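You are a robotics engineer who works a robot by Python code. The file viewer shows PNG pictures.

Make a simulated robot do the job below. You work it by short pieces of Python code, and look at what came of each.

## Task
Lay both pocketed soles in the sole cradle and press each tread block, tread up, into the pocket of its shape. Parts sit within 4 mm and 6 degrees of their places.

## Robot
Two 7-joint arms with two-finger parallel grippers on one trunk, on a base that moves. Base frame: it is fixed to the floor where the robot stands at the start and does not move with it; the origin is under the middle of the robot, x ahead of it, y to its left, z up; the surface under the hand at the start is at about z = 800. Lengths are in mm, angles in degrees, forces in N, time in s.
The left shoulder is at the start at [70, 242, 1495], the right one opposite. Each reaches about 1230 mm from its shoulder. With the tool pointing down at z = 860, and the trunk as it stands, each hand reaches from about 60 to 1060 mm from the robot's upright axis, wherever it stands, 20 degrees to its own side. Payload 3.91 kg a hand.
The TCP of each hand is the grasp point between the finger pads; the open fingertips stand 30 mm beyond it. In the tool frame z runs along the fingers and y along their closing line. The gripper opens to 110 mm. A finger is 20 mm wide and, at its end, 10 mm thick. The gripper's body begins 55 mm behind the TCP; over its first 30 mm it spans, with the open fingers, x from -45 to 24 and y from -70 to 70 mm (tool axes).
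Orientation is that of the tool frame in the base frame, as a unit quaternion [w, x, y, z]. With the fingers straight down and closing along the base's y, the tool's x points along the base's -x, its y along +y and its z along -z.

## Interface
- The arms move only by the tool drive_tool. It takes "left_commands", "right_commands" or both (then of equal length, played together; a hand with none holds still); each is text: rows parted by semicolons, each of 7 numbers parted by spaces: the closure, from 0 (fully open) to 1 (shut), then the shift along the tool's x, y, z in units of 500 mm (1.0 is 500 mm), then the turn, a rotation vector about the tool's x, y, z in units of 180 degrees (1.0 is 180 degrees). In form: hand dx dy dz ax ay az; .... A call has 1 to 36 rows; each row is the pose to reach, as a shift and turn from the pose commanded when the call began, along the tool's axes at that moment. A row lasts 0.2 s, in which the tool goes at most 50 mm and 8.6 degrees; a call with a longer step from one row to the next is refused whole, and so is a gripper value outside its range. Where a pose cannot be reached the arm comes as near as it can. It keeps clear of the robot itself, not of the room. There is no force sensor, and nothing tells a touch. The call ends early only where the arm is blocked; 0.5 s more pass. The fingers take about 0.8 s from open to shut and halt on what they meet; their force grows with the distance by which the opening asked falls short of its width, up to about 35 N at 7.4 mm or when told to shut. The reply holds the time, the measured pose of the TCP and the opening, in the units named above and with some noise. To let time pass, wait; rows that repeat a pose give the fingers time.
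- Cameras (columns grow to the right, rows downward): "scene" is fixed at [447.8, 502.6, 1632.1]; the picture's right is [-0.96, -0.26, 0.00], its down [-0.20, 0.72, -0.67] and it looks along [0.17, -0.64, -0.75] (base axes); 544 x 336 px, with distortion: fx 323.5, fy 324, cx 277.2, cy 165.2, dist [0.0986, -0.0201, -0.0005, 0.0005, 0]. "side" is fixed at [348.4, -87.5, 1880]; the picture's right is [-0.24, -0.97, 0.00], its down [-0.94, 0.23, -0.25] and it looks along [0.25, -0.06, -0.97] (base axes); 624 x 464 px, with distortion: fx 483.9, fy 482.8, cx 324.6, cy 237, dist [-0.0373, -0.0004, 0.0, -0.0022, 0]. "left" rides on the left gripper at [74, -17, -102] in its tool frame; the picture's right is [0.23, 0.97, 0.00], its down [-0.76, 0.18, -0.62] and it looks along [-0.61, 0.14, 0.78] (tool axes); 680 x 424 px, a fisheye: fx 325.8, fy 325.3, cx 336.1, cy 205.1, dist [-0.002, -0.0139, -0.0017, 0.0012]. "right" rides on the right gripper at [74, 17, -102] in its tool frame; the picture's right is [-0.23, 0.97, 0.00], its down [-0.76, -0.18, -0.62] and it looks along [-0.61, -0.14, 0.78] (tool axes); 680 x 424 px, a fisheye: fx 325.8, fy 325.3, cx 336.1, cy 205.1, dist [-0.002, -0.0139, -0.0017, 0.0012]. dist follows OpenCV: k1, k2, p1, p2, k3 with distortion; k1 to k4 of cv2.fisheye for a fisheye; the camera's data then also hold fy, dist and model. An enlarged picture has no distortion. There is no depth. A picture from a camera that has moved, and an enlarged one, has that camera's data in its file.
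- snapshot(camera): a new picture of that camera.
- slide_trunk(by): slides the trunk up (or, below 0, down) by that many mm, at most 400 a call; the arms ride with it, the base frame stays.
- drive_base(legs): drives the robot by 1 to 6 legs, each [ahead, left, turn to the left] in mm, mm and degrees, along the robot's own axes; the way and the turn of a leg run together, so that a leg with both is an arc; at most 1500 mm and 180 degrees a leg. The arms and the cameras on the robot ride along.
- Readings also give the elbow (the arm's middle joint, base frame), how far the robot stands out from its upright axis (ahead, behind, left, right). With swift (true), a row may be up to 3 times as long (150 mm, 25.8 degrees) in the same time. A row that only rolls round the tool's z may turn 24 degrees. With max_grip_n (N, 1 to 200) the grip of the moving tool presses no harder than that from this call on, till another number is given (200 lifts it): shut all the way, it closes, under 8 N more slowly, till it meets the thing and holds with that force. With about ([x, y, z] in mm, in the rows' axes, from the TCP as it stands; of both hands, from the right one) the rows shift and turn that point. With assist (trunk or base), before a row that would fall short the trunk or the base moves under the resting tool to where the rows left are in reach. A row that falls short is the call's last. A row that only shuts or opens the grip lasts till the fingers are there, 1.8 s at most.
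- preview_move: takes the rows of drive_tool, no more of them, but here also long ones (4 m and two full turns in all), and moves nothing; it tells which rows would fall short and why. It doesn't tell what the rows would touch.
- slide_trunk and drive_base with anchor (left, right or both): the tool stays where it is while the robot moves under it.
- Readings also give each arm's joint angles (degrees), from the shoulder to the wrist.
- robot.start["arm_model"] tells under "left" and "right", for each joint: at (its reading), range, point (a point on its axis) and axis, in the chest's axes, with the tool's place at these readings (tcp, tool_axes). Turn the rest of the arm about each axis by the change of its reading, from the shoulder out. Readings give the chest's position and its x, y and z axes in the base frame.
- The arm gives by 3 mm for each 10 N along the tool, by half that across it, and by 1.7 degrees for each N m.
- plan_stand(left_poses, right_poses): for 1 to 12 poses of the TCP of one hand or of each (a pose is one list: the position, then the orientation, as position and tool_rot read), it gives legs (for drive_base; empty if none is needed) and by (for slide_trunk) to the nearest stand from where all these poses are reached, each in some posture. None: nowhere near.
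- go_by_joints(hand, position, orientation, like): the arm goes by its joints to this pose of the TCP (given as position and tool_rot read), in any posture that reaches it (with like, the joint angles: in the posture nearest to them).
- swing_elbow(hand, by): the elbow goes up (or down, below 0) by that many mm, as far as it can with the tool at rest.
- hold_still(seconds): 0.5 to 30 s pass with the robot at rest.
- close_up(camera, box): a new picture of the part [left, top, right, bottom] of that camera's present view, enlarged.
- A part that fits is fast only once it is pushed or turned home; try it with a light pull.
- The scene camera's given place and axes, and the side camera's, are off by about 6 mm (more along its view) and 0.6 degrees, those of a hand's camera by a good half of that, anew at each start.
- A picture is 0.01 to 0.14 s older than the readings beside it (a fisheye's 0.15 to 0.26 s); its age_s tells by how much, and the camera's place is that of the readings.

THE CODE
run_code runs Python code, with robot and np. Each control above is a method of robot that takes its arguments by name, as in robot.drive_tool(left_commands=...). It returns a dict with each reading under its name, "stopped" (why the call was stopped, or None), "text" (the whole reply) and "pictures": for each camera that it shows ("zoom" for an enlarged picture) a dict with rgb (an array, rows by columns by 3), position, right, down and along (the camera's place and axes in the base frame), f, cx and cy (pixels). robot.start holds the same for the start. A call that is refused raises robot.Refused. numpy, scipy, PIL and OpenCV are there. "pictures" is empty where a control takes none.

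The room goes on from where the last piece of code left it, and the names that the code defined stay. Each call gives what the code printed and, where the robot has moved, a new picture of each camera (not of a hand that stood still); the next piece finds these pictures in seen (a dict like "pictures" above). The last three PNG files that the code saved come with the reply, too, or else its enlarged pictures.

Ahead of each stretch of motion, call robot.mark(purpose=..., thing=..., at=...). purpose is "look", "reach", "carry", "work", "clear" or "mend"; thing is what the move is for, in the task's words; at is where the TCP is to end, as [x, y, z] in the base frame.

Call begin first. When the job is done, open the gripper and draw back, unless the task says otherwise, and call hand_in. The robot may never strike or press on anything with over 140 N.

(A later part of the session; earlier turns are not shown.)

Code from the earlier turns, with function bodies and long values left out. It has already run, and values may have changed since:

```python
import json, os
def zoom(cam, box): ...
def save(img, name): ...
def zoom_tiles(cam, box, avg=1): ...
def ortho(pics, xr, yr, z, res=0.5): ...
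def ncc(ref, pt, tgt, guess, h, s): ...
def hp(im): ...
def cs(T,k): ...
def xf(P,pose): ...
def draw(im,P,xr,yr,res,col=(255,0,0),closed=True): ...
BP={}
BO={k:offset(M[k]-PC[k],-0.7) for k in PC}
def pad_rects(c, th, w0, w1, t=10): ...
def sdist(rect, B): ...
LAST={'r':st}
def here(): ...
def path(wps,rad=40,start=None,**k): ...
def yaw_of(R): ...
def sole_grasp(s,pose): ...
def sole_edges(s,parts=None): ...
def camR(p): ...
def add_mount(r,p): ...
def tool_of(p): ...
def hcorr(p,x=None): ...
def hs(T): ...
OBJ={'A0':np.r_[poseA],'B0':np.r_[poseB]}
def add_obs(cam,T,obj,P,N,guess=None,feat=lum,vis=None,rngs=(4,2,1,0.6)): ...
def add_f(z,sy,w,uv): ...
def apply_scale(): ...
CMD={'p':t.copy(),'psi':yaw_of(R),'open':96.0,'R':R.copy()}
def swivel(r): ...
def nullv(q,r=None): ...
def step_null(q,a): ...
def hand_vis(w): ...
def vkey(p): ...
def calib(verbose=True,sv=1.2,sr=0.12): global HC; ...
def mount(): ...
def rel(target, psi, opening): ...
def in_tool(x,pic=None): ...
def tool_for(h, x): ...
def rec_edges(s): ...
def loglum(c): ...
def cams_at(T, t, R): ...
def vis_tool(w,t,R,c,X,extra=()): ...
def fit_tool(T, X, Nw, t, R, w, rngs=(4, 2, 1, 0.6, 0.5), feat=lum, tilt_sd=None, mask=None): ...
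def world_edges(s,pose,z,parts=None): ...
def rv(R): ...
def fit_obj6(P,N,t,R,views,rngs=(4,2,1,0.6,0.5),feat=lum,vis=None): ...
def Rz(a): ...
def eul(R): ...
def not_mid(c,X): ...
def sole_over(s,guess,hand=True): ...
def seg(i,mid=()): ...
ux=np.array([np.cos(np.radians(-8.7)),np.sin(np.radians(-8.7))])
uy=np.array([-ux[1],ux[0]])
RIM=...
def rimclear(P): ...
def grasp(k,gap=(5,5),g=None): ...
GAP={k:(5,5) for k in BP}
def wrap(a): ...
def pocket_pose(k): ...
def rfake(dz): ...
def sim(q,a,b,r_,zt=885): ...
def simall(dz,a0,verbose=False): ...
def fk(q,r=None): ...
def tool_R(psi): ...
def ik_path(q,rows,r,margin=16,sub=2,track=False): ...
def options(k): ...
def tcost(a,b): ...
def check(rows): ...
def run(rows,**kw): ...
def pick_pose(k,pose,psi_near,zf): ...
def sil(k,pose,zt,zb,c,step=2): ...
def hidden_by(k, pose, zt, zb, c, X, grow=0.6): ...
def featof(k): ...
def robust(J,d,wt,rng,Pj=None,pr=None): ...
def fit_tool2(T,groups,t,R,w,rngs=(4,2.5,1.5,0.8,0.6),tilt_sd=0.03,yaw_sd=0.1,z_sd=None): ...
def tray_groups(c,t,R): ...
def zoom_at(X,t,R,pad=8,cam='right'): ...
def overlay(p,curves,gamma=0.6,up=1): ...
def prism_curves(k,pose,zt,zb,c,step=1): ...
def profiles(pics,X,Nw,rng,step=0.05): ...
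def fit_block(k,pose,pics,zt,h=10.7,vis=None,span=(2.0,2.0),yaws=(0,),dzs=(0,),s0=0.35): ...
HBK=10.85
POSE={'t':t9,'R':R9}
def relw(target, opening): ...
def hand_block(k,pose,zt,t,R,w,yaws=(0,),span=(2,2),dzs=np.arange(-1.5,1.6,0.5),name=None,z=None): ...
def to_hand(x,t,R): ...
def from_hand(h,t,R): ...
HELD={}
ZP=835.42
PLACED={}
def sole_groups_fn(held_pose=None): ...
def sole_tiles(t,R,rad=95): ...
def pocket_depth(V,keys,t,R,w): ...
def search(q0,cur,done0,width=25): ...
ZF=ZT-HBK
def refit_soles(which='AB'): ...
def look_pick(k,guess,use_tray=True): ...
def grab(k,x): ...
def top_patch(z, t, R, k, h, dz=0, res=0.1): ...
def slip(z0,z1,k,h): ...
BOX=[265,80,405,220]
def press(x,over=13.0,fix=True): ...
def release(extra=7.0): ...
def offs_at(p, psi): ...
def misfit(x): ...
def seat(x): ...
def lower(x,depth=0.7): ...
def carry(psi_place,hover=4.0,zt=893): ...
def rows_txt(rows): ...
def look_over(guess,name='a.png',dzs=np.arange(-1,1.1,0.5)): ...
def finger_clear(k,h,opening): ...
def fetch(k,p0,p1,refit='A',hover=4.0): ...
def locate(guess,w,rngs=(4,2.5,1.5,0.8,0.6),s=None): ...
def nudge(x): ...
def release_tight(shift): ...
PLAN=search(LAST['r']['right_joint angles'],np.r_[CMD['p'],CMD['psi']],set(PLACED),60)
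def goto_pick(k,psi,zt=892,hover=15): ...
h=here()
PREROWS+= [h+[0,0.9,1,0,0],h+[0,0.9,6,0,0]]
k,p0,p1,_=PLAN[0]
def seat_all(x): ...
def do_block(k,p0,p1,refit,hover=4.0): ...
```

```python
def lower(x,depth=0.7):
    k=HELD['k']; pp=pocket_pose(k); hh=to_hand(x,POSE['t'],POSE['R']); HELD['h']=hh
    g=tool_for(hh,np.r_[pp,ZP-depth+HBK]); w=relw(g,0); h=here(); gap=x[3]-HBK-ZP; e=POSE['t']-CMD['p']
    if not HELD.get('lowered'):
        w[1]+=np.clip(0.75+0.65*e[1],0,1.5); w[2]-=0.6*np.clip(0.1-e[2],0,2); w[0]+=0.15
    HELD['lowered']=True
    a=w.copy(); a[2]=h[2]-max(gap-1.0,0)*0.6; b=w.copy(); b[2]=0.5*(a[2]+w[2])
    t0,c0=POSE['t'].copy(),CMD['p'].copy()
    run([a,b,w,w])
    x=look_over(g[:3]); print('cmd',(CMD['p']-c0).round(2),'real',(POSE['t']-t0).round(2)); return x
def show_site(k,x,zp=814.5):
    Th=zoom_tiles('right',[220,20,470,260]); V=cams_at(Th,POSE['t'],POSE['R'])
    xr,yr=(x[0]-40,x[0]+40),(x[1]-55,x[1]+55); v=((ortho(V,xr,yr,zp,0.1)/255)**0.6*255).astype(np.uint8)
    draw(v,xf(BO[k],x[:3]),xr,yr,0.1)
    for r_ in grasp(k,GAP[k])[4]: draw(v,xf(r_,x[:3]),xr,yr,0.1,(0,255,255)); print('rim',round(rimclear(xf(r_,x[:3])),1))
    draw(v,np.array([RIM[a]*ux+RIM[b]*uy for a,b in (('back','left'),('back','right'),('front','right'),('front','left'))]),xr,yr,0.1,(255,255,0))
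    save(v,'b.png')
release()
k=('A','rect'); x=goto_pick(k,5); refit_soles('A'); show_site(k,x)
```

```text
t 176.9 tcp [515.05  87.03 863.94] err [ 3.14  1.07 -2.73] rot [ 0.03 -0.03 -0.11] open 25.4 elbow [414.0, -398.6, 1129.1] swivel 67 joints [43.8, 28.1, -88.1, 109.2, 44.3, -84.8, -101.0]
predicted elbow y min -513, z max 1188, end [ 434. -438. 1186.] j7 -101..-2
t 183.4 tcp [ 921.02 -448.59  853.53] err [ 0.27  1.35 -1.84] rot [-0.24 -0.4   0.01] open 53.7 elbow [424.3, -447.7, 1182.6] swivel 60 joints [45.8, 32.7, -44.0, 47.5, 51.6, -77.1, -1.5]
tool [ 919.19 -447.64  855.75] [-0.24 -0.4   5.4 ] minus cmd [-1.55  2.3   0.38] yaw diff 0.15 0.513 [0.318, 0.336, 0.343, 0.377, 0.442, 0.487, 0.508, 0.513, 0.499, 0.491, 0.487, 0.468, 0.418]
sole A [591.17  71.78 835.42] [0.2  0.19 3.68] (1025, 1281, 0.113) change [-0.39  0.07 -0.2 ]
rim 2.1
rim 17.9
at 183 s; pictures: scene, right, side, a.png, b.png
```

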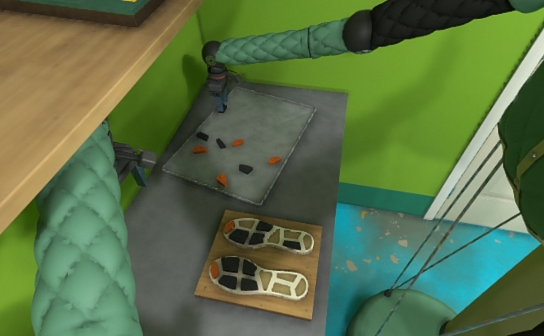

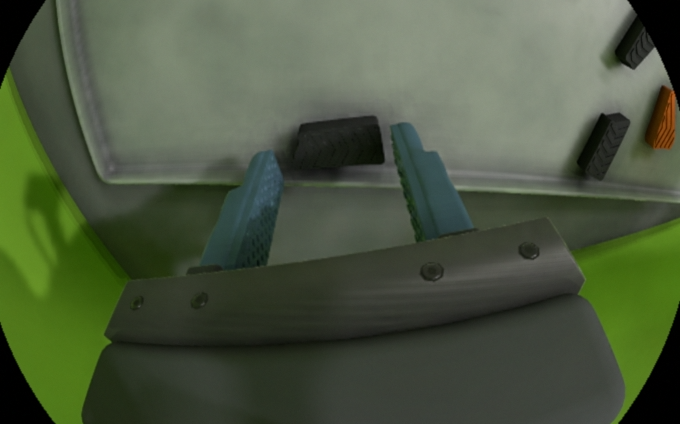

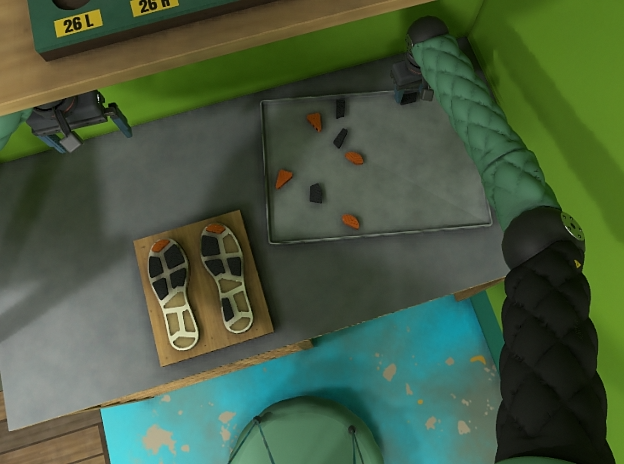

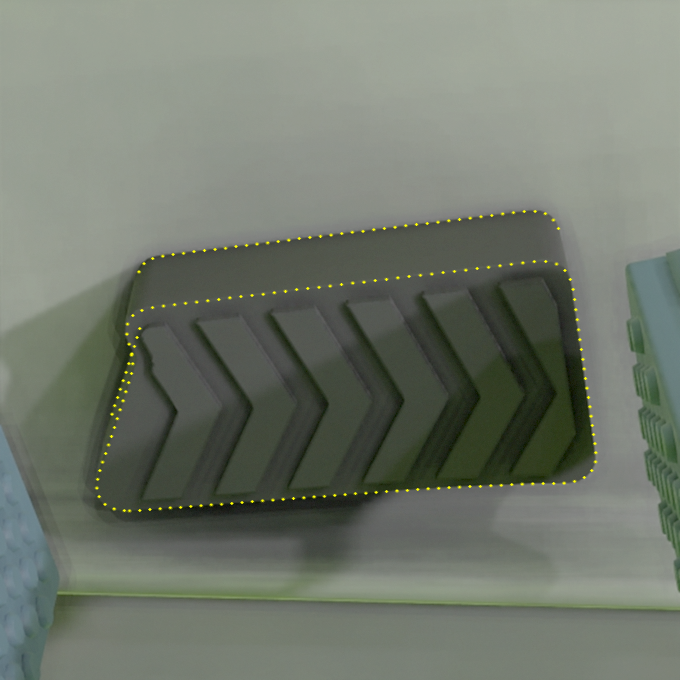

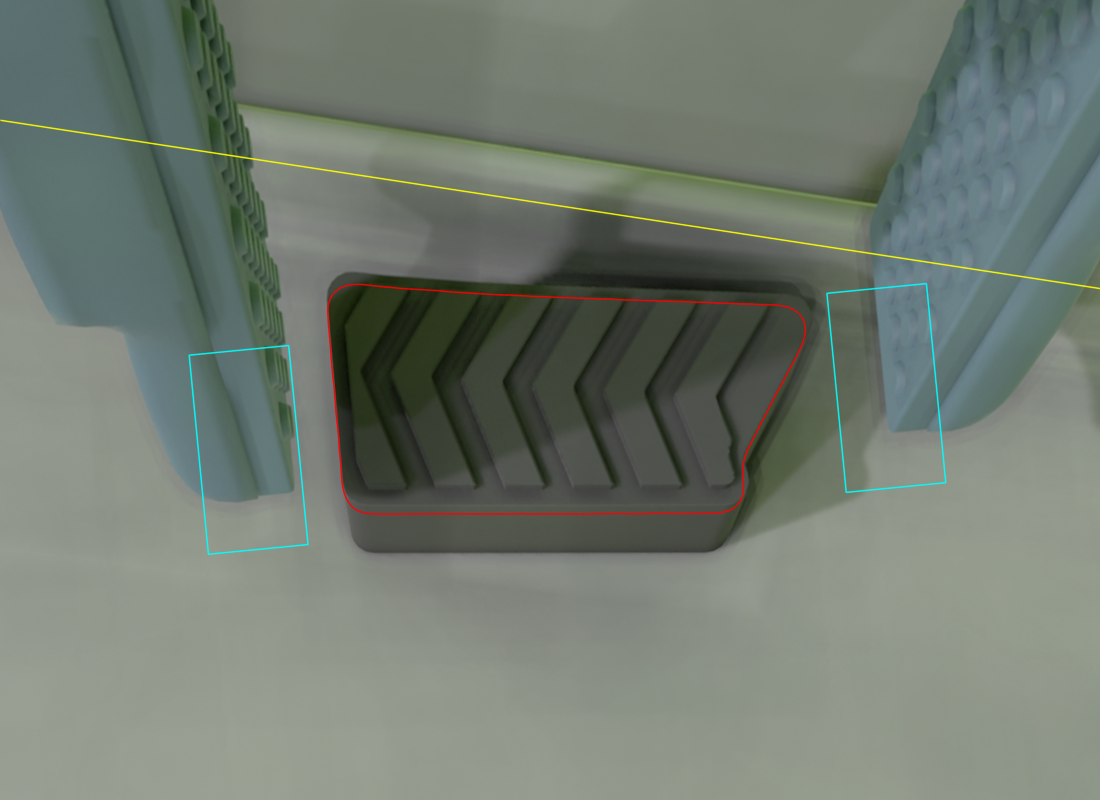

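```python
grab(k,x); print(finger_clear(k,HELD['h'],HELD['w']+8))
```

```text
t 185.7 tcp [ 922.38 -448.11  840.38] err [ 1.28  1.53 -0.49] rot [0.07 0.14 0.05] open 46.5 elbow [430.6, -436.6, 1179.4] swivel 59 joints [46.1, 31.5, -44.0, 44.6, 51.5, -76.1, -3.0]
('A', 'rect') width 47.6 opening 46.5 in hand [  0.7    2.67  80.86 -24.25] vs plan [-1.33  0.28 -0.1   0.5 ] tips above block bottom 5.10 0.5 [0.412, 0.444, 0.472, 0.49, 0.498, 0.5, 0.478, 0.453, 0.403]
{'Athin': 12.2}
at 186 s; pictures: scene, right, side, a.png
```

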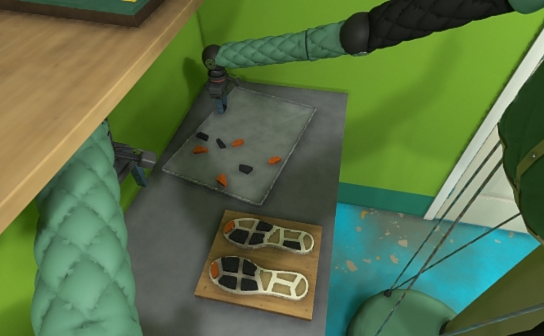

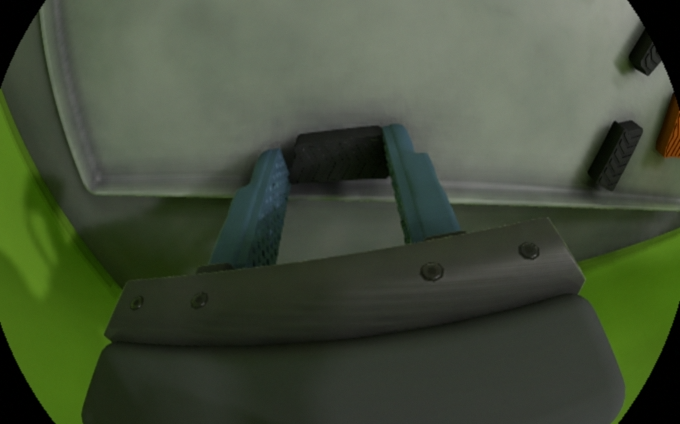

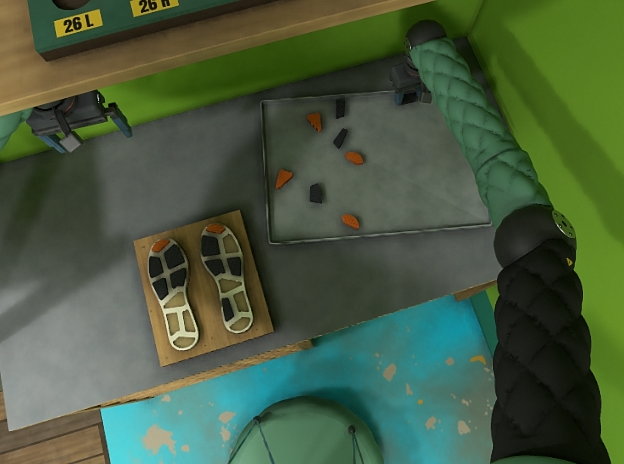

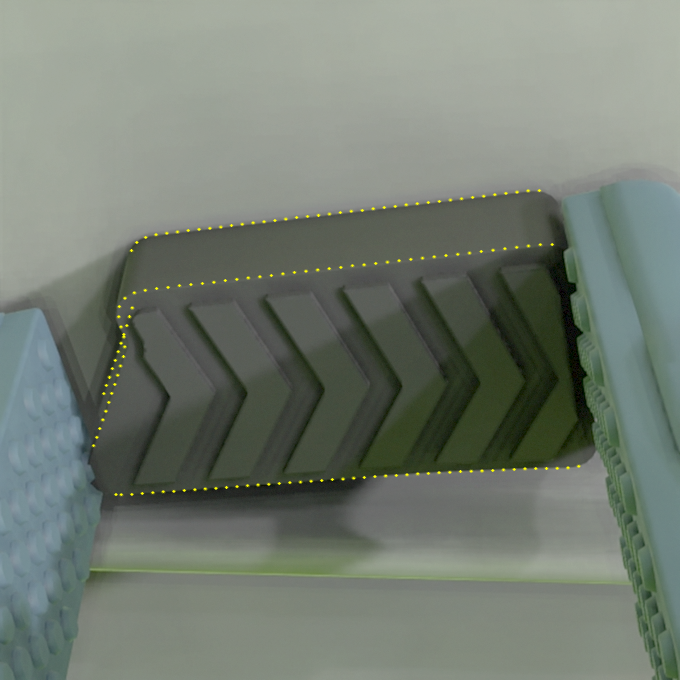

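```python
x=carry(-77); ch=to_hand(x,POSE['t'],POSE['R'])-HELD['h']; os.rename('a.png','b.png')
assert np.abs(ch[:2]).max()<0.7 and abs(ch[2])<1.2 and abs(ch[3])<1.1,('moved in hand',ch)
x,d=seat_all(x)
```

```text
predicted elbow y min -487, z max 1184, end [ 296. -394. 1045.] j7 -3..145
t 191.6 tcp [519.49  56.95 871.57] err [ 1.16  3.37 -2.87] rot [-0.46 -0.06 -0.22] open 46.5 elbow [180.9, -310.2, 973.0] swivel 25 joints [9.1, 16.7, -44.7, 110.8, 18.3, -104.7, 126.2]
tool [517.96  54.14 874.45] [ -0.46  -0.05 -77.36] (343, 410, 0.046) both soles [-0.  0. -0.] (343, 411, 0.047) minus cmd [-0.37  0.56  0.01] -0.18
in hand change [ 0.63 -0.39  0.1  -0.5 ] 0.504 [0.499, 0.504, 0.498, 0.479, 0.452]
to pocket [0.94 0.12 0.08] bottom above sole 3.43
t 192.5 tcp [520.37  57.82 866.  ] err [ 0.95  3.01 -4.26] rot [-0.48 -0.03 -0.2 ] open 46.5 elbow [179.5, -309.0, 971.8] swivel 25 joints [9.1, 16.6, -44.8, 110.2, 18.1, -104.1, 126.0]
tool [519.    55.04 869.83] [ -0.47  -0.03 -77.37] (313, 378, 0.045) both soles [ 0.   -0.01  0.  ] (311, 376, 0.045) minus cmd [-0.42  0.23 -0.43] -0.27
in hand change [-0.01  0.05  0.    0.  ] 0.403 [0.403]
to pocket [-0.15 -0.8   0.09] bottom above sole -1.19
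cmd [ 1.09  1.23 -4.18] real [ 1.04  0.9  -4.62]
misfit 0.80
NOT PRESSED
t 193.2 tcp [521.26  57.48 868.48] err [ 2.    3.47 -0.98] rot [-0.39 -0.06 -0.25] open 46.5 elbow [177.1, -308.0, 974.5] swivel 25 joints [9.0, 16.6, -44.7, 110.2, 18.1, -104.1, 126.0]
tool [518.63  54.24 869.86] [ -0.39  -0.07 -77.43] (310, 378, 0.042) both soles [ 0.01 -0.01  0.01] (308, 377, 0.041) minus cmd [-0.64  0.22  0.4 ] -0.33
in hand change [-0.08 -0.27  0.    0.  ] 0.49 [0.49]
to pocket [0.55 0.01 0.15] bottom above sole -1.16
misfit 0.57
t 194.5 tcp [521.66  56.58 864.45] err [1.85 2.56 6.83] rot [-0.45 -0.21 -0.29] open 46.5 elbow [179.9, -306.9, 972.6] swivel 25 joints [9.1, 16.4, -44.6, 109.7, 18.0, -103.8, 125.7]
tool [518.78  54.61 867.78] [ -0.44  -0.2  -77.49] (300, 373, 0.053) both soles [ 0.02 -0.07  0.  ] (298, 371, 0.069) minus cmd [-1.03  0.6  10.16] -0.55
depth 3.04 (hand 3.24, slip 0.2, match 0.98) offset [ 0.4  -0.36  0.21] force about 33 N
at 194 s; pictures: scene, right, side, b.png, a.png
```

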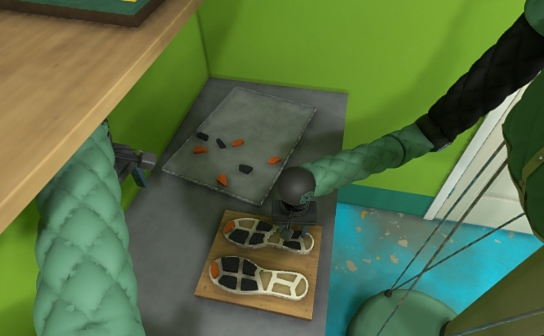

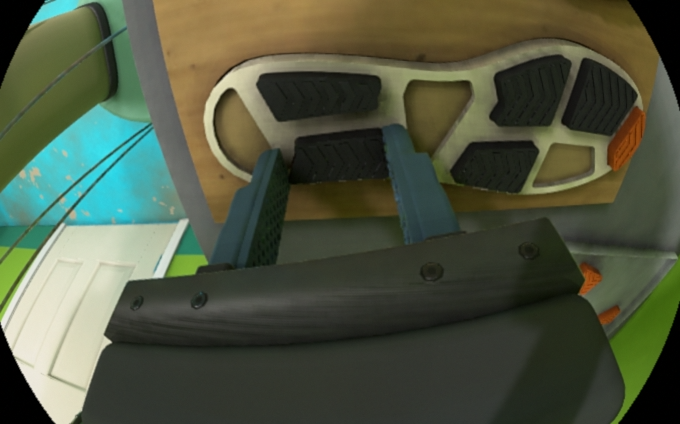

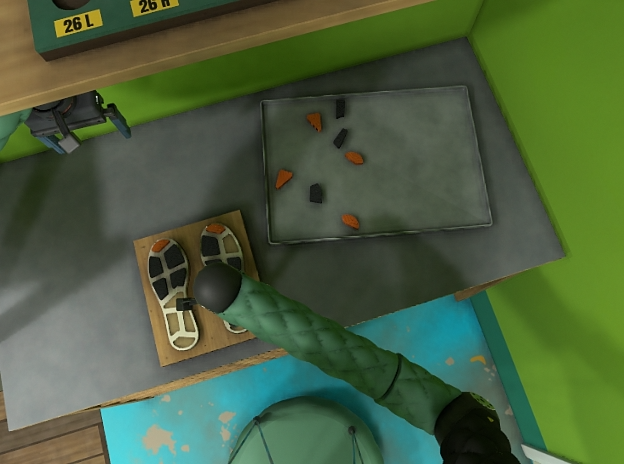

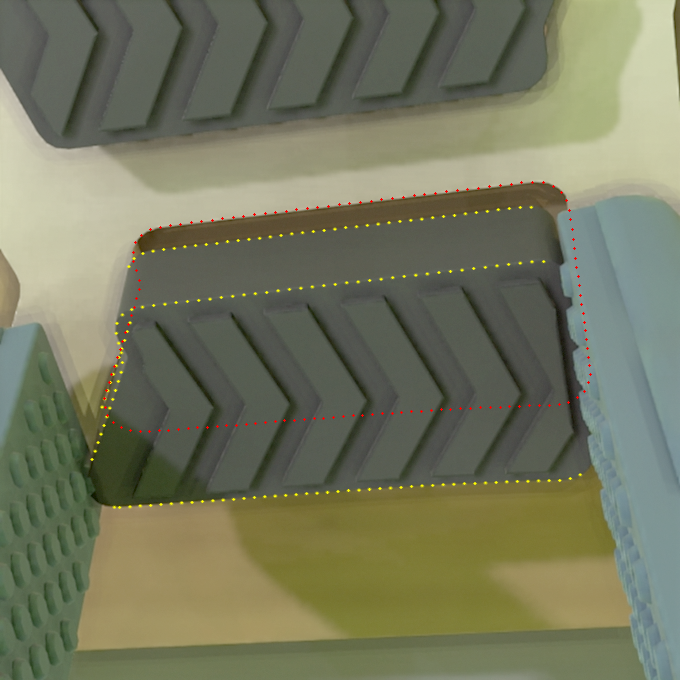

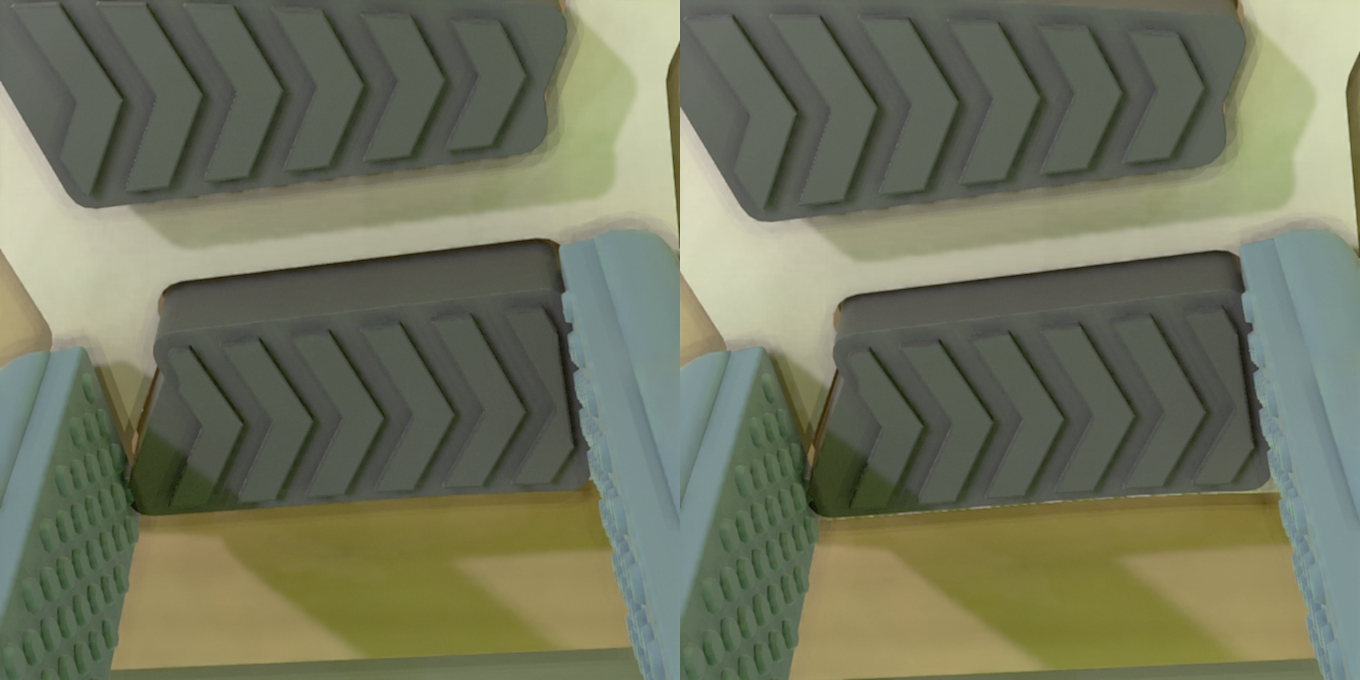

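```python
h=here(); za=zoom('right',BOX); dfl=HELD['defl']
run([h+[0,0,dfl*0.6,0,0],h+[0,0,dfl+1,0,0],h+[0,0,dfl+2.6,0,0],h+[0,0,dfl+2.6,0,0]])
zb=zoom('right',BOX); a_,b_=hp(za['rgb'].astype(float)),hp(zb['rgb'].astype(float))
for nm,pt in [('held',(350,420)),('neighbour',(330,110)),('neighbour',(150,130))]:
    q_,sc=ncc(a_,pt,b_,pt,45,25); print(nm,(q_-pt).round(1),round(sc,2))
Tc=zoom_tiles('scene',[212,210,325,267]); Ts=zoom_tiles('side',[175,215,279,345]); P_,N_=sole_edges('A')
t,R,q=fit_obj6(P_,N_,[*OBJ['A'][:2],ZP+0.7],Rz(OBJ['A'][2]),[cs(Ts,'side'),cs(Tc,'scene')],rngs=(2,1,0.6,0.5)); print('sole A',t.round(2),eul(R),q)
save((np.hstack([za['rgb'],zb['rgb']])/255)**0.55*255,'a.png')
```

```text
t 195.7 tcp [520.44  57.61 866.43] err [ 0.63  3.6  -3.55] rot [-0.43  0.04  0.1 ] open 46.5 elbow [179.8, -308.0, 971.9] swivel 25 joints [9.0, 16.5, -44.6, 110.2, 18.1, -104.3, 125.4]
held [0.1 0. ] 0.98
neighbour [0.  0.1] 0.98
neighbour [ 0.1 -0. ] 0.98
sole A [590.88  72.16 836.62] [0.17 0.73 4.13] (900, 1611, 0.111)
at 196 s; pictures: scene, side, a.png
```

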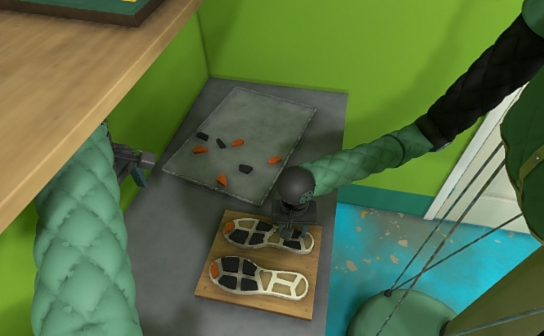

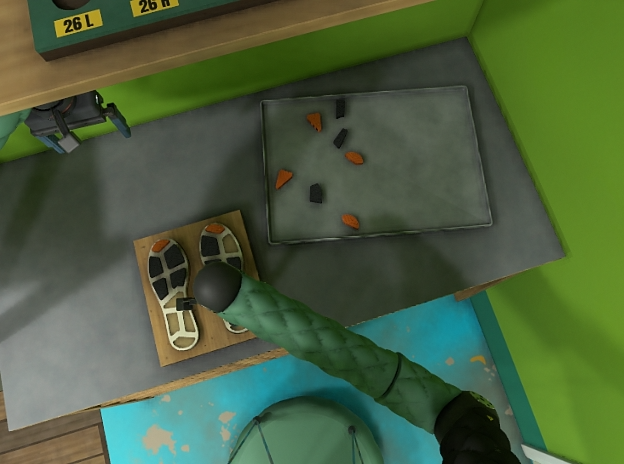

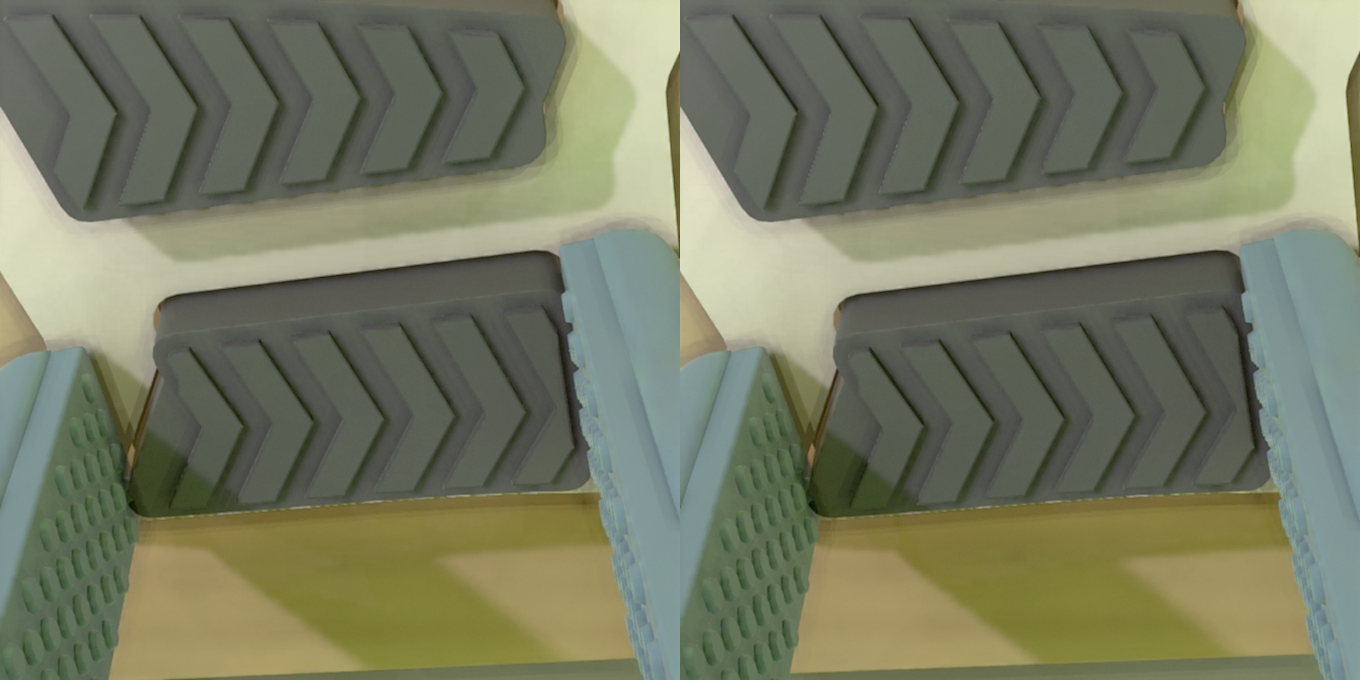

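```python
HELD['defl']=-2.6; release()
PLAN=search(LAST['r']['right_joint angles'],np.r_[CMD['p'],CMD['psi']],set(PLACED),60)
k,p0,p1,_=PLAN[0]; assert k==('A','fore')
x=fetch(k,p0,p1,'A',5.5)
```

```text
t 196.3 tcp [521.41  57.24 864.03] err [ 1.6   3.22 -2.75] rot [-0.58  0.02  0.05] open 54.3 elbow [179.8, -308.0, 971.9] swivel 25 joints [9.0, 16.5, -44.6, 109.9, 18.0, -104.0, 125.4]
cost 5.6 [(('B', 'heel'), -144, 73, -418), (('A', 'heel'), 49, -66, -576), (('A', 'fore'), -114, -97, -432), (('B', 'thin'), -42, 4, -464), (('B', 'rect'), -17, 0, -446), (('A', 'tri'), 56, 184, -450), (('B', 'tri'), 89, 3, -462)]
Traceback (most recent call last):
  File "code95", line 4, in <module>
    k,p0,p1,_=PLAN[0]; assert k==('A','fore')
                              ^^^^^^^^^^^^^^^
AssertionError
at 196 s; pictures: scene, right, side
```

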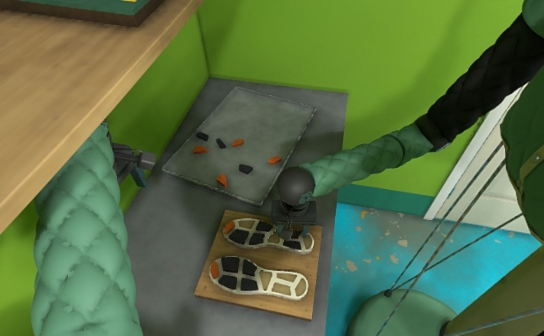

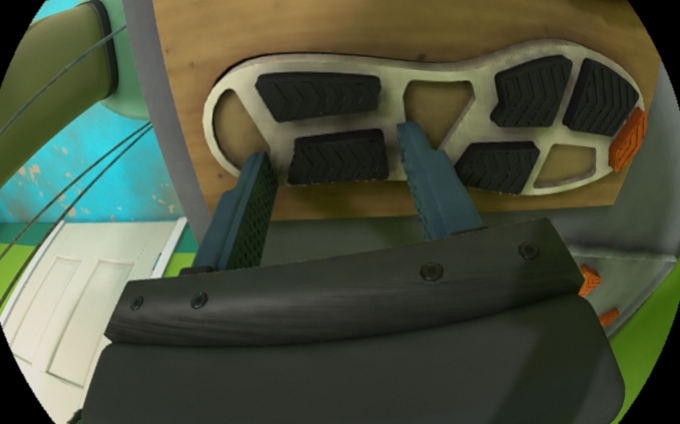

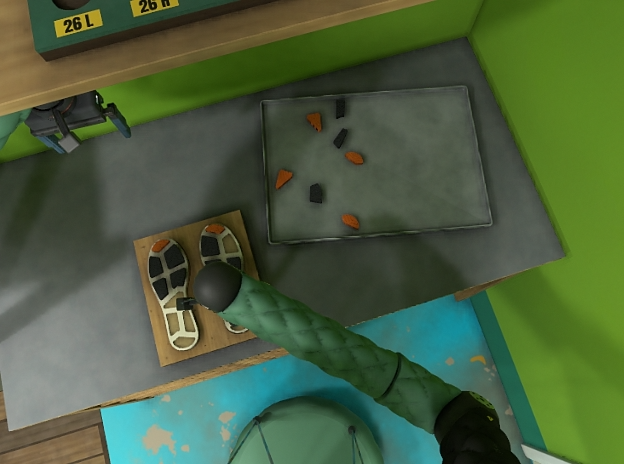

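```python
def evalseq(seq):
    q=np.array(LAST['r']['right_joint angles'],float); cu=np.r_[CMD['p'],CMD['psi']]; out=[]; T=0
    for k_,p0_ in seq:
        a,b=min(options(k_),key=lambda o:abs(o[0][3]-p0_[0])+abs(o[1][3]-p0_[1])); q,t1=sim(q,cu,a,LAST['r'],892); q,t2=sim(q,a,b,LAST['r'],892); tr=np.vstack([t1,t2]); T+=tcost(cu,a)+tcost(a,b); cu=b
        out.append((k_[0]+k_[1],round(tr[:,1].min()),round(np.abs(tr[:,9]).max())))
    print(round(T,1),out)
tail=[(('B','thin'),(-42,4)),(('B','rect'),(-17,0)),(('A','tri'),(56,184)),(('B','tri'),(89,3))]
AH=(('A','heel'),(49,-66)); AF=(('A','fore'),(-114,-97)); AF2=(('A','fore'),(66,83)); BH1=(('B','heel'),(-144,73)); BH2=(('B','heel'),(36,-107))
for s_ in ([AH,AF,BH1],[BH1,AH,AF],[AF,BH1,AH],[AH,BH2,AF],[AF,AH,BH1],[AH,BH1,AF2],[BH2,AF,AH]): evalseq(s_+tail)
```

```text
36.6 [('Aheel', -570, 130), ('Afore', -431, 149), ('Bheel', -420, 159), ('Bthin', -459, 72), ('Brect', -436, 75), ('Atri', -448, 99), ('Btri', -462, 95)]
34.7 [('Bheel', -418, 157), ('Aheel', -576, 131), ('Afore', -432, 149), ('Bthin', -464, 140), ('Brect', -446, 78), ('Atri', -450, 98), ('Btri', -462, 94)]
34.7 [('Afore', -404, 148), ('Bheel', -420, 159), ('Aheel', -577, 132), ('Bthin', -474, 130), ('Brect', -447, 78), ('Atri', -450, 98), ('Btri', -462, 94)]
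34.9 [('Aheel', -570, 130), ('Bheel', -531, 169), ('Afore', -426, 165), ('Bthin', -464, 140), ('Brect', -446, 78), ('Atri', -450, 98), ('Btri', -462, 94)]
37.5 [('Afore', -404, 148), ('Aheel', -578, 138), ('Bheel', -446, 160), ('Bthin', -463, 73), ('Brect', -439, 76), ('Atri', -449, 99), ('Btri', -462, 95)]
37.9 [('Aheel', -570, 130), ('Bheel', -438, 160), ('Afore', -516, 18), ('Bthin', -466, 75), ('Brect', -448, 79), ('Atri', -451, 98), ('Btri', -462, 93)]
36.3 [('Bheel', -518, 166), ('Afore', -426, 164), ('Aheel', -578, 138), ('Bthin', -475, 130), ('Brect', -447, 78), ('Atri', -450, 98), ('Btri', -462, 93)]
at 196 s; pictures: none, as the robot has not moved
```

```python
k=('A','heel'); x=fetch(k,49,-66,'A',5.5)
```

```text
predicted elbow y min -575, z max 1223, end [ 317. -572. 1219.] j7 1..131
t 201.4 tcp [ 646.59 -227.22  853.48] err [ 0.33  0.68 -2.19] rot [-0.09  0.12  0.07] open 32.1 elbow [285.1, -561.2, 1168.8] swivel 74 joints [31.1, 48.1, -60.8, 101.2, 50.5, -79.0, -2.3]
tool [ 646.01 -228.52  855.75] [-0.09  0.12 49.09] minus cmd [-0.24 -0.62  0.08] yaw diff 0.15 0.521 [0.349, 0.373, 0.406, 0.445, 0.486, 0.51, 0.519, 0.521, 0.515, 0.499, 0.466, 0.435, 0.419]
sole A [590.99  71.7  835.4 ] [0.2  0.22 4.32] (802, 1098, 0.111) change [-0.18 -0.08  0.64]
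t 202.7 tcp [ 646.05 -226.66  840.06] err [-0.36  0.41 -1.11] rot [ 0.19 -0.23 -0.06] open 21.4 elbow [283.3, -556.9, 1161.4] swivel 74 joints [30.5, 47.6, -61.0, 100.0, 49.8, -77.6, -2.7]
('A', 'heel') width 22.5 opening 21.4 in hand [  1.33   1.02  69.93 -25.75] vs plan [-0.44 -0.5  -0.3  -1.  ] tips above block bottom 6.60 0.482 [0.437, 0.469, 0.482, 0.482, 0.476, 0.457, 0.426, 0.392, 0.367]
finger clearance {'Athin': 2.6, 'Arect': 5.8}
predicted elbow y min -563, z max 1174, end [ 296. -401. 1050.] j7 -3..138
t 208.7 tcp [473.39  65.91 873.9 ] err [ 0.24  2.62 -3.63] rot [-0.39 -0.13  0.24] open 21.4 elbow [165.6, -324.6, 976.5] swivel 26 joints [8.0, 18.9, -48.9, 114.6, 18.4, -104.6, 119.2]
tool [472.65  63.88 876.72] [ -0.39  -0.13 -65.43] (194, 228, 0.062) both soles [ 0.2  -0.27 -0.27] (247, 303, 0.07) minus cmd [-0.5   0.58 -0.81] 0.18
in hand change [-0.09  0.13  0.35  0.5 ] 0.524 [0.481, 0.494, 0.516, 0.524, 0.518]
to pocket [ 0.42 -0.83 -0.53] bottom above sole 5.20
at 209 s; pictures: scene, right, side, b.png, a.png
```

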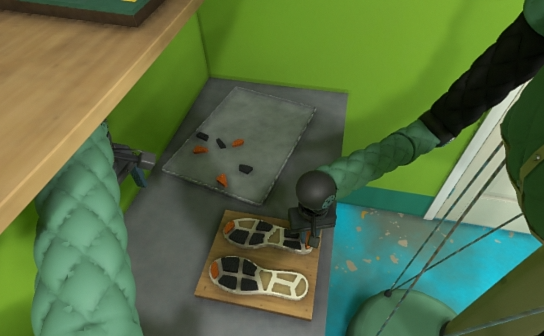

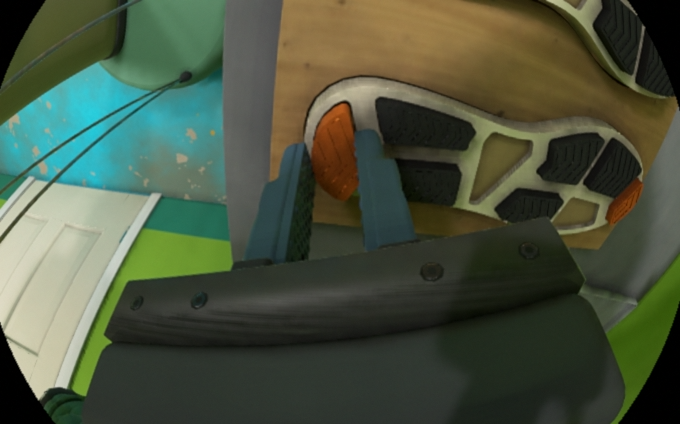

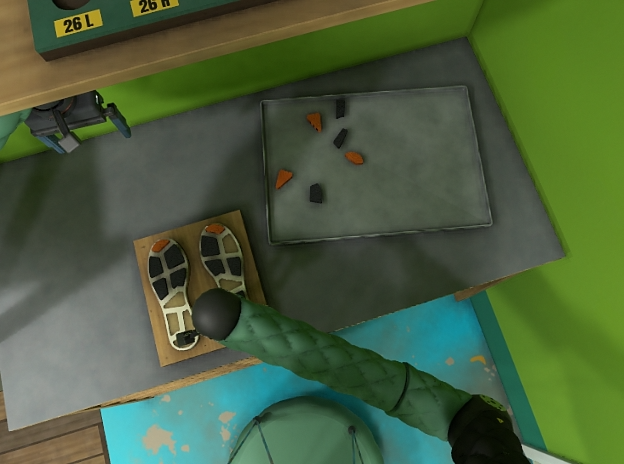

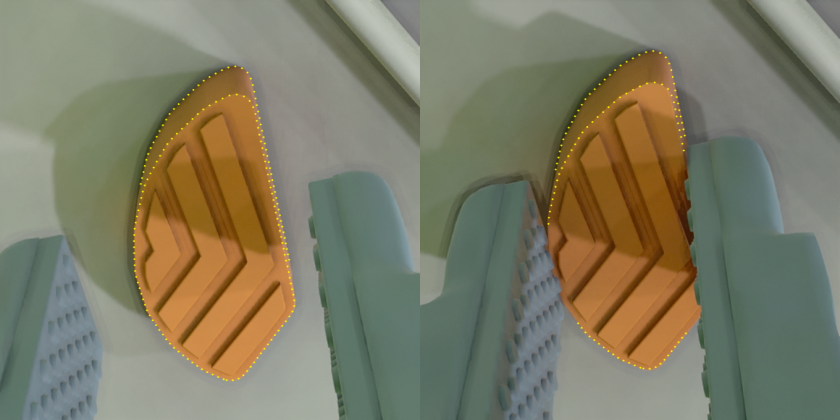

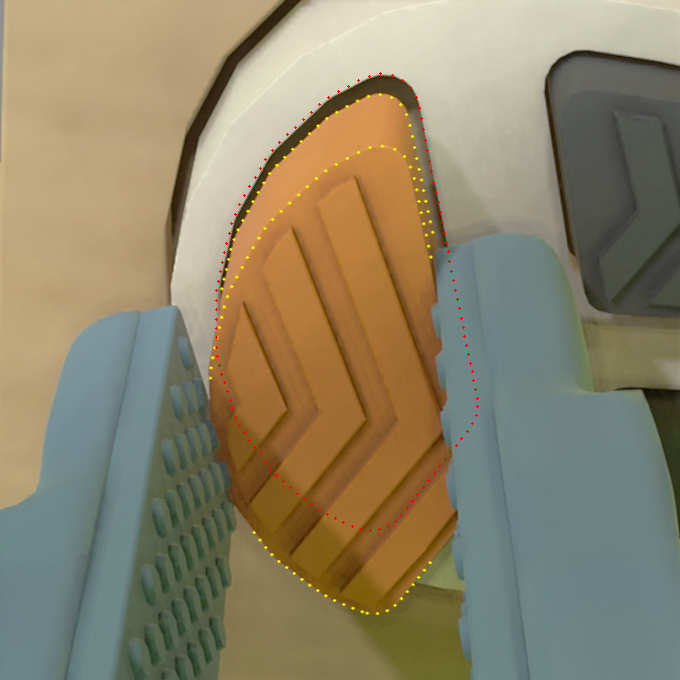

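```python
BIAS=[1.0]
def lower(x,depth=0.7):
    k=HELD['k']; pp=pocket_pose(k); hh=to_hand(x,POSE['t'],POSE['R']); HELD['h']=hh
    g=tool_for(hh,np.r_[pp,ZP-depth+HBK]); w=relw(g,0); h=here(); gap=x[3]-HBK-ZP; e=POSE['t']-CMD['p']
    if not HELD.get('lowered'):
        w[1]+=BIAS[0]*np.clip(0.7+0.6*e[1],0,1.4); w[2]-=0.6*np.clip(0.1-e[2],0,2); w[0]+=0.15
    HELD['lowered']=True
    a=w.copy(); a[2]=h[2]-max(gap-1.0,0)*0.6; b=w.copy(); b[2]=0.5*(a[2]+w[2])
    t0,c0=POSE['t'].copy(),CMD['p'].copy()
    run([a,b,w,w])
    x=look_over(g[:3]); print('cmd',(CMD['p']-c0).round(2),'real',(POSE['t']-t0).round(2)); return x
BIAS[0]=0.55; x,d=seat_all(x); BIAS[0]=0.85
```

```text
t 209.7 tcp [474.11  66.23 868.94] err [ 0.39  3.17 -2.14] rot [-0.44 -0.03 -0.02] open 21.4 elbow [163.7, -327.7, 974.9] swivel 26 joints [7.7, 18.6, -48.8, 113.9, 18.0, -104.1, 119.6]
tool [473.37  62.79 871.17] [ -0.44  -0.03 -66.22] (208, 225, 0.064) both soles [ 0.26 -0.28 -0.33] (233, 280, 0.067) minus cmd [-0.34 -0.26  0.08] -0.09
in hand change [ 0.06 -0.04  0.4   0.  ] 0.513 [0.513]
to pocket [-0.29  0.34 -0.14] bottom above sole -0.35
cmd [ 0.57 -0.24 -6.44] real [ 0.73 -1.08 -5.55]
misfit 0.47
t 210.7 tcp [474.71  66.42 865.14] err [1.28 3.02 6.71] rot [-0.26 -0.16  0.02] open 21.4 elbow [164.3, -324.6, 973.9] swivel 26 joints [7.6, 18.5, -48.7, 113.4, 18.0, -103.6, 119.4]
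tool [473.05  63.11 867.8 ] [ -0.27  -0.15 -66.23] (204, 222, 0.068) both soles [ 0.28 -0.15 -0.36] (247, 267, 0.071) minus cmd [-0.38 -0.29  9.37] 0.04
depth 3.52 (hand 3.72, slip 0.2, match 0.96) offset [ 0.03  0.03 -0.13] force about 31 N
at 211 s; pictures: scene, right, side, a.png
```

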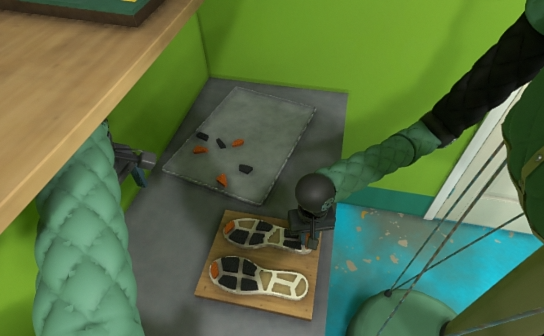

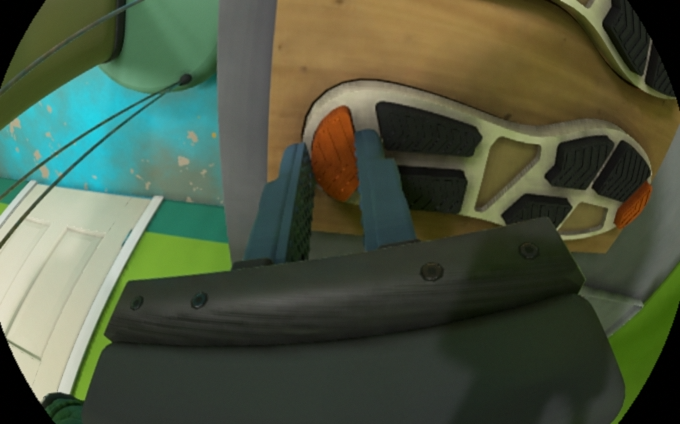

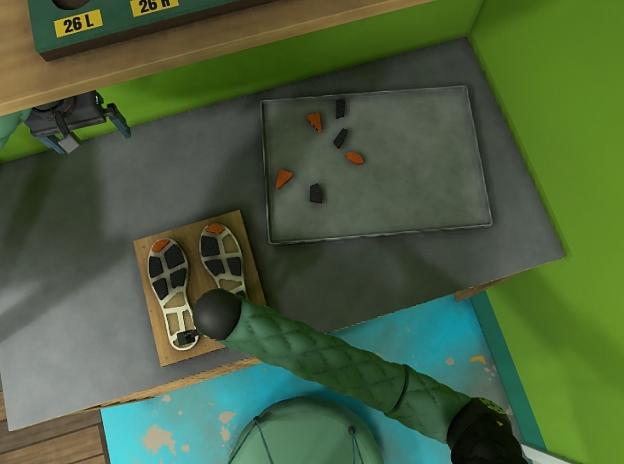

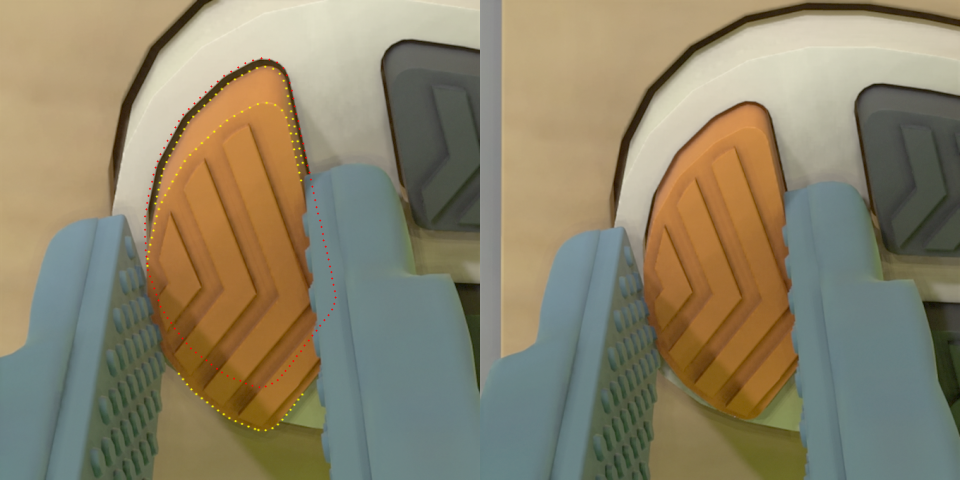

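```python
release_tight((-0.3,0.1))
PLAN=search(LAST['r']['right_joint angles'],np.r_[CMD['p'],CMD['psi']],set(PLACED),60)
```

```text
t 211.7 tcp [474.85  65.   865.35] err [ 1.72  1.5  -1.77] rot [-0.45 -0.03  0.08] open 25.2 elbow [161.8, -323.9, 973.9] swivel 25 joints [7.5, 18.5, -48.6, 113.6, 17.9, -103.7, 119.3]
tool [473.69  62.86 866.61] [ -0.45  -0.03 -66.31] (201, 223, 0.077) both soles [ 0.15 -0.21 -0.16] (222, 261, 0.072) minus cmd [ 0.56 -0.64 -0.52] -0.04
{'Athin': [35.5, 0.3], 'Arect': [31.5, 3.9], 'Aheel': [1.0, 1.6]}
cost 4.0 [(('B', 'heel'), -144, 73, -417), (('B', 'thin'), -42, 4, -457), (('B', 'rect'), -17, 0, -433), (('A', 'fore'), 66, 84, -512), (('A', 'tri'), 56, 184, -447), (('B', 'tri'), 89, 3, -461)]
at 212 s; pictures: scene, right, side, a.png
```

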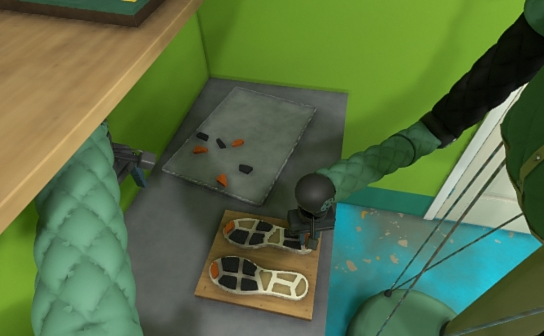

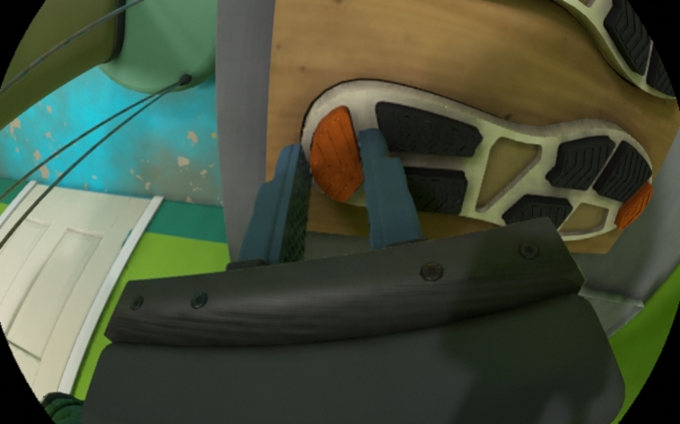

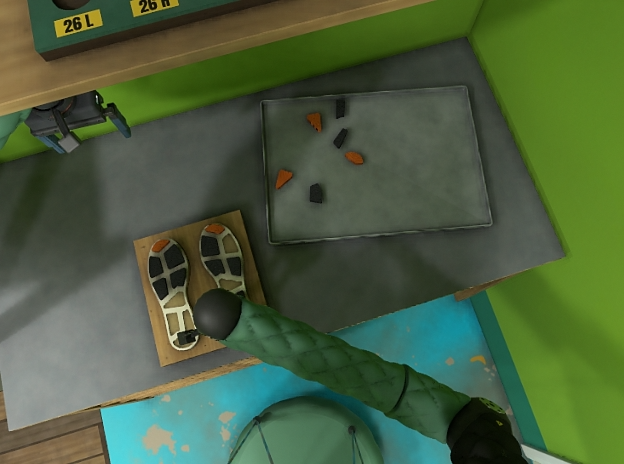

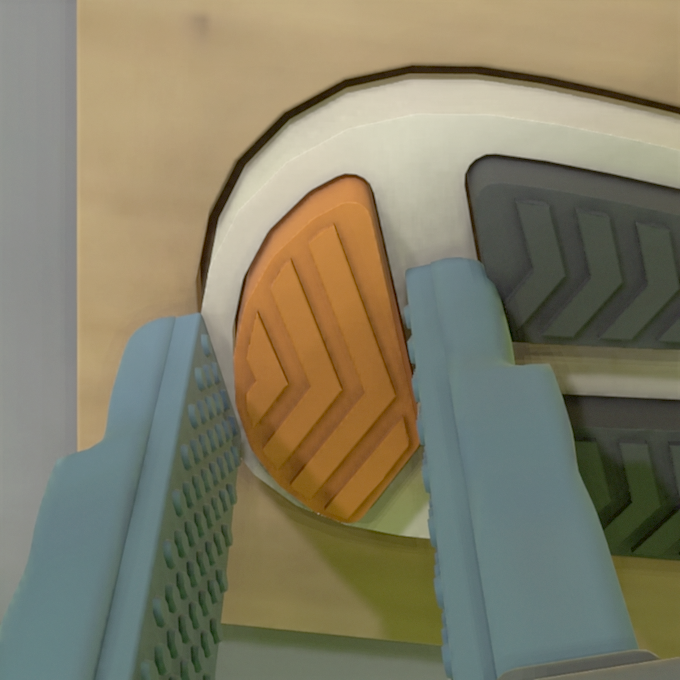

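```python
h=here(); PREROWS+= [h+[-0.6,-0.25,1.5,0,0],h+[-0.6,-0.25,7,0,0]]
x,d=do_block(('B','heel'),-144,73,'AB')
```

```text
predicted elbow y min -451, z max 1073, end [ 299. -357. 1035.] j7 124..156
t 216.1 tcp [ 801.09 -275.54  853.49] err [ 2.74  1.44 -1.92] rot [0.01 0.02 0.07] open 31.5 elbow [292.3, -328.0, 1020.8] swivel 24 joints [21.2, 16.8, -11.0, 79.7, 19.6, -97.4, 151.7]
tool [ 797.7  -277.1   856.25] [   0.01    0.02 -144.37] minus cmd [-0.65 -0.12  0.83] yaw diff 0.25 0.558 [0.41, 0.442, 0.469, 0.503, 0.535, 0.553, 0.558, 0.555, 0.54, 0.508, 0.458, 0.42, 0.397]
sole A [590.89  71.79 835.41] [0.21 0.2  4.41] (706, 896, 0.105) change [-0.09  0.08  0.09]
sole B [583.74 193.72 835.23] [-0.67  0.18  2.85] (1046, 1325, 0.104) change [-0.01  0.    0.  ]
t 217.6 tcp [ 801.78 -273.31  837.41] err [ 3.1   2.67 -3.01] rot [-0.15  0.14 -0.13] open 21.4 elbow [293.4, -326.2, 1015.6] swivel 24 joints [21.2, 16.3, -11.1, 78.0, 19.2, -96.0, 151.4]
('B', 'heel') width 22.5 opening 21.4 in hand [  1.15  -1.15 -69.9  -24.75] vs plan [-1.01 -0.56  0.    0.  ] tips above block bottom 5.60 0.547 [0.463, 0.488, 0.525, 0.542, 0.547, 0.539, 0.511, 0.461, 0.427]
finger clearance {}
predicted elbow y min -413, z max 1086, end [ 403. -304. 1081.] j7 14..152
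t 225.1 tcp [466.76 190.04 871.37] err [ 0.79  1.03 -4.06] rot [ 0.14 -0.06 -0.03] open 21.4 elbow [379.2, -303.9, 1063.6] swivel 51 joints [35.5, 17.4, -82.3, 106.9, 37.0, -93.7, 11.0]
tool [464.95 188.39 874.35] [ 0.15 -0.06 72.67] (310, 321, 0.047) both soles [ 0.33  0.12 -0.39] (392, 444, 0.092) minus cmd [-1.02 -0.63 -1.07] -0.08
in hand change [-0.02  0.04 -0.05  0.  ] 0.59 [0.538, 0.578, 0.59, 0.58, 0.548]
to pocket [ 0.78 -0.7   0.13] bottom above sole 3.33
t 226.3 tcp [467.85 190.44 866.18] err [ 0.96  1.85 -4.51] rot [ 0.25 -0.05 -0.17] open 21.4 elbow [379.7, -307.8, 1064.7] swivel 52 joints [35.3, 17.5, -82.4, 106.4, 36.8, -93.2, 10.7]
tool [465.72 187.87 870.21] [ 0.26 -0.05 72.72] (293, 304, 0.048) both soles [ 0.32  0.18 -0.35] (374, 419, 0.077) minus cmd [-1.17 -0.72 -0.48] -0.17
in hand change [ 0.11  0.01 -0.25  0.  ] 0.529 [0.529]
to pocket [-0.02 -0.29  0.33] bottom above sole -0.81
cmd [ 0.93 -0.43 -4.74] real [ 0.78 -0.52 -4.14]
misfit 0.30
t 227.2 tcp [468.29 189.64 865.26] err [1.4  1.35 6.77] rot [ 0.28 -0.13  0.04] open 21.4 elbow [379.9, -306.3, 1062.5] swivel 52 joints [35.3, 17.4, -82.5, 105.9, 36.9, -92.9, 10.0]
tool [465.36 187.42 867.31] [ 0.27 -0.12 73.26] (255, 300, 0.08) both soles [ 0.5   0.19 -0.61] (367, 411, 0.075) minus cmd [-1.53 -0.87  8.82] 0.05
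depth 3.51 (hand 3.71, slip 0.2, match 0.95) offset [ 0.36  0.14 -0.21] force about 31 N
at 228 s; pictures: scene, right, side, b.png, a.png
```

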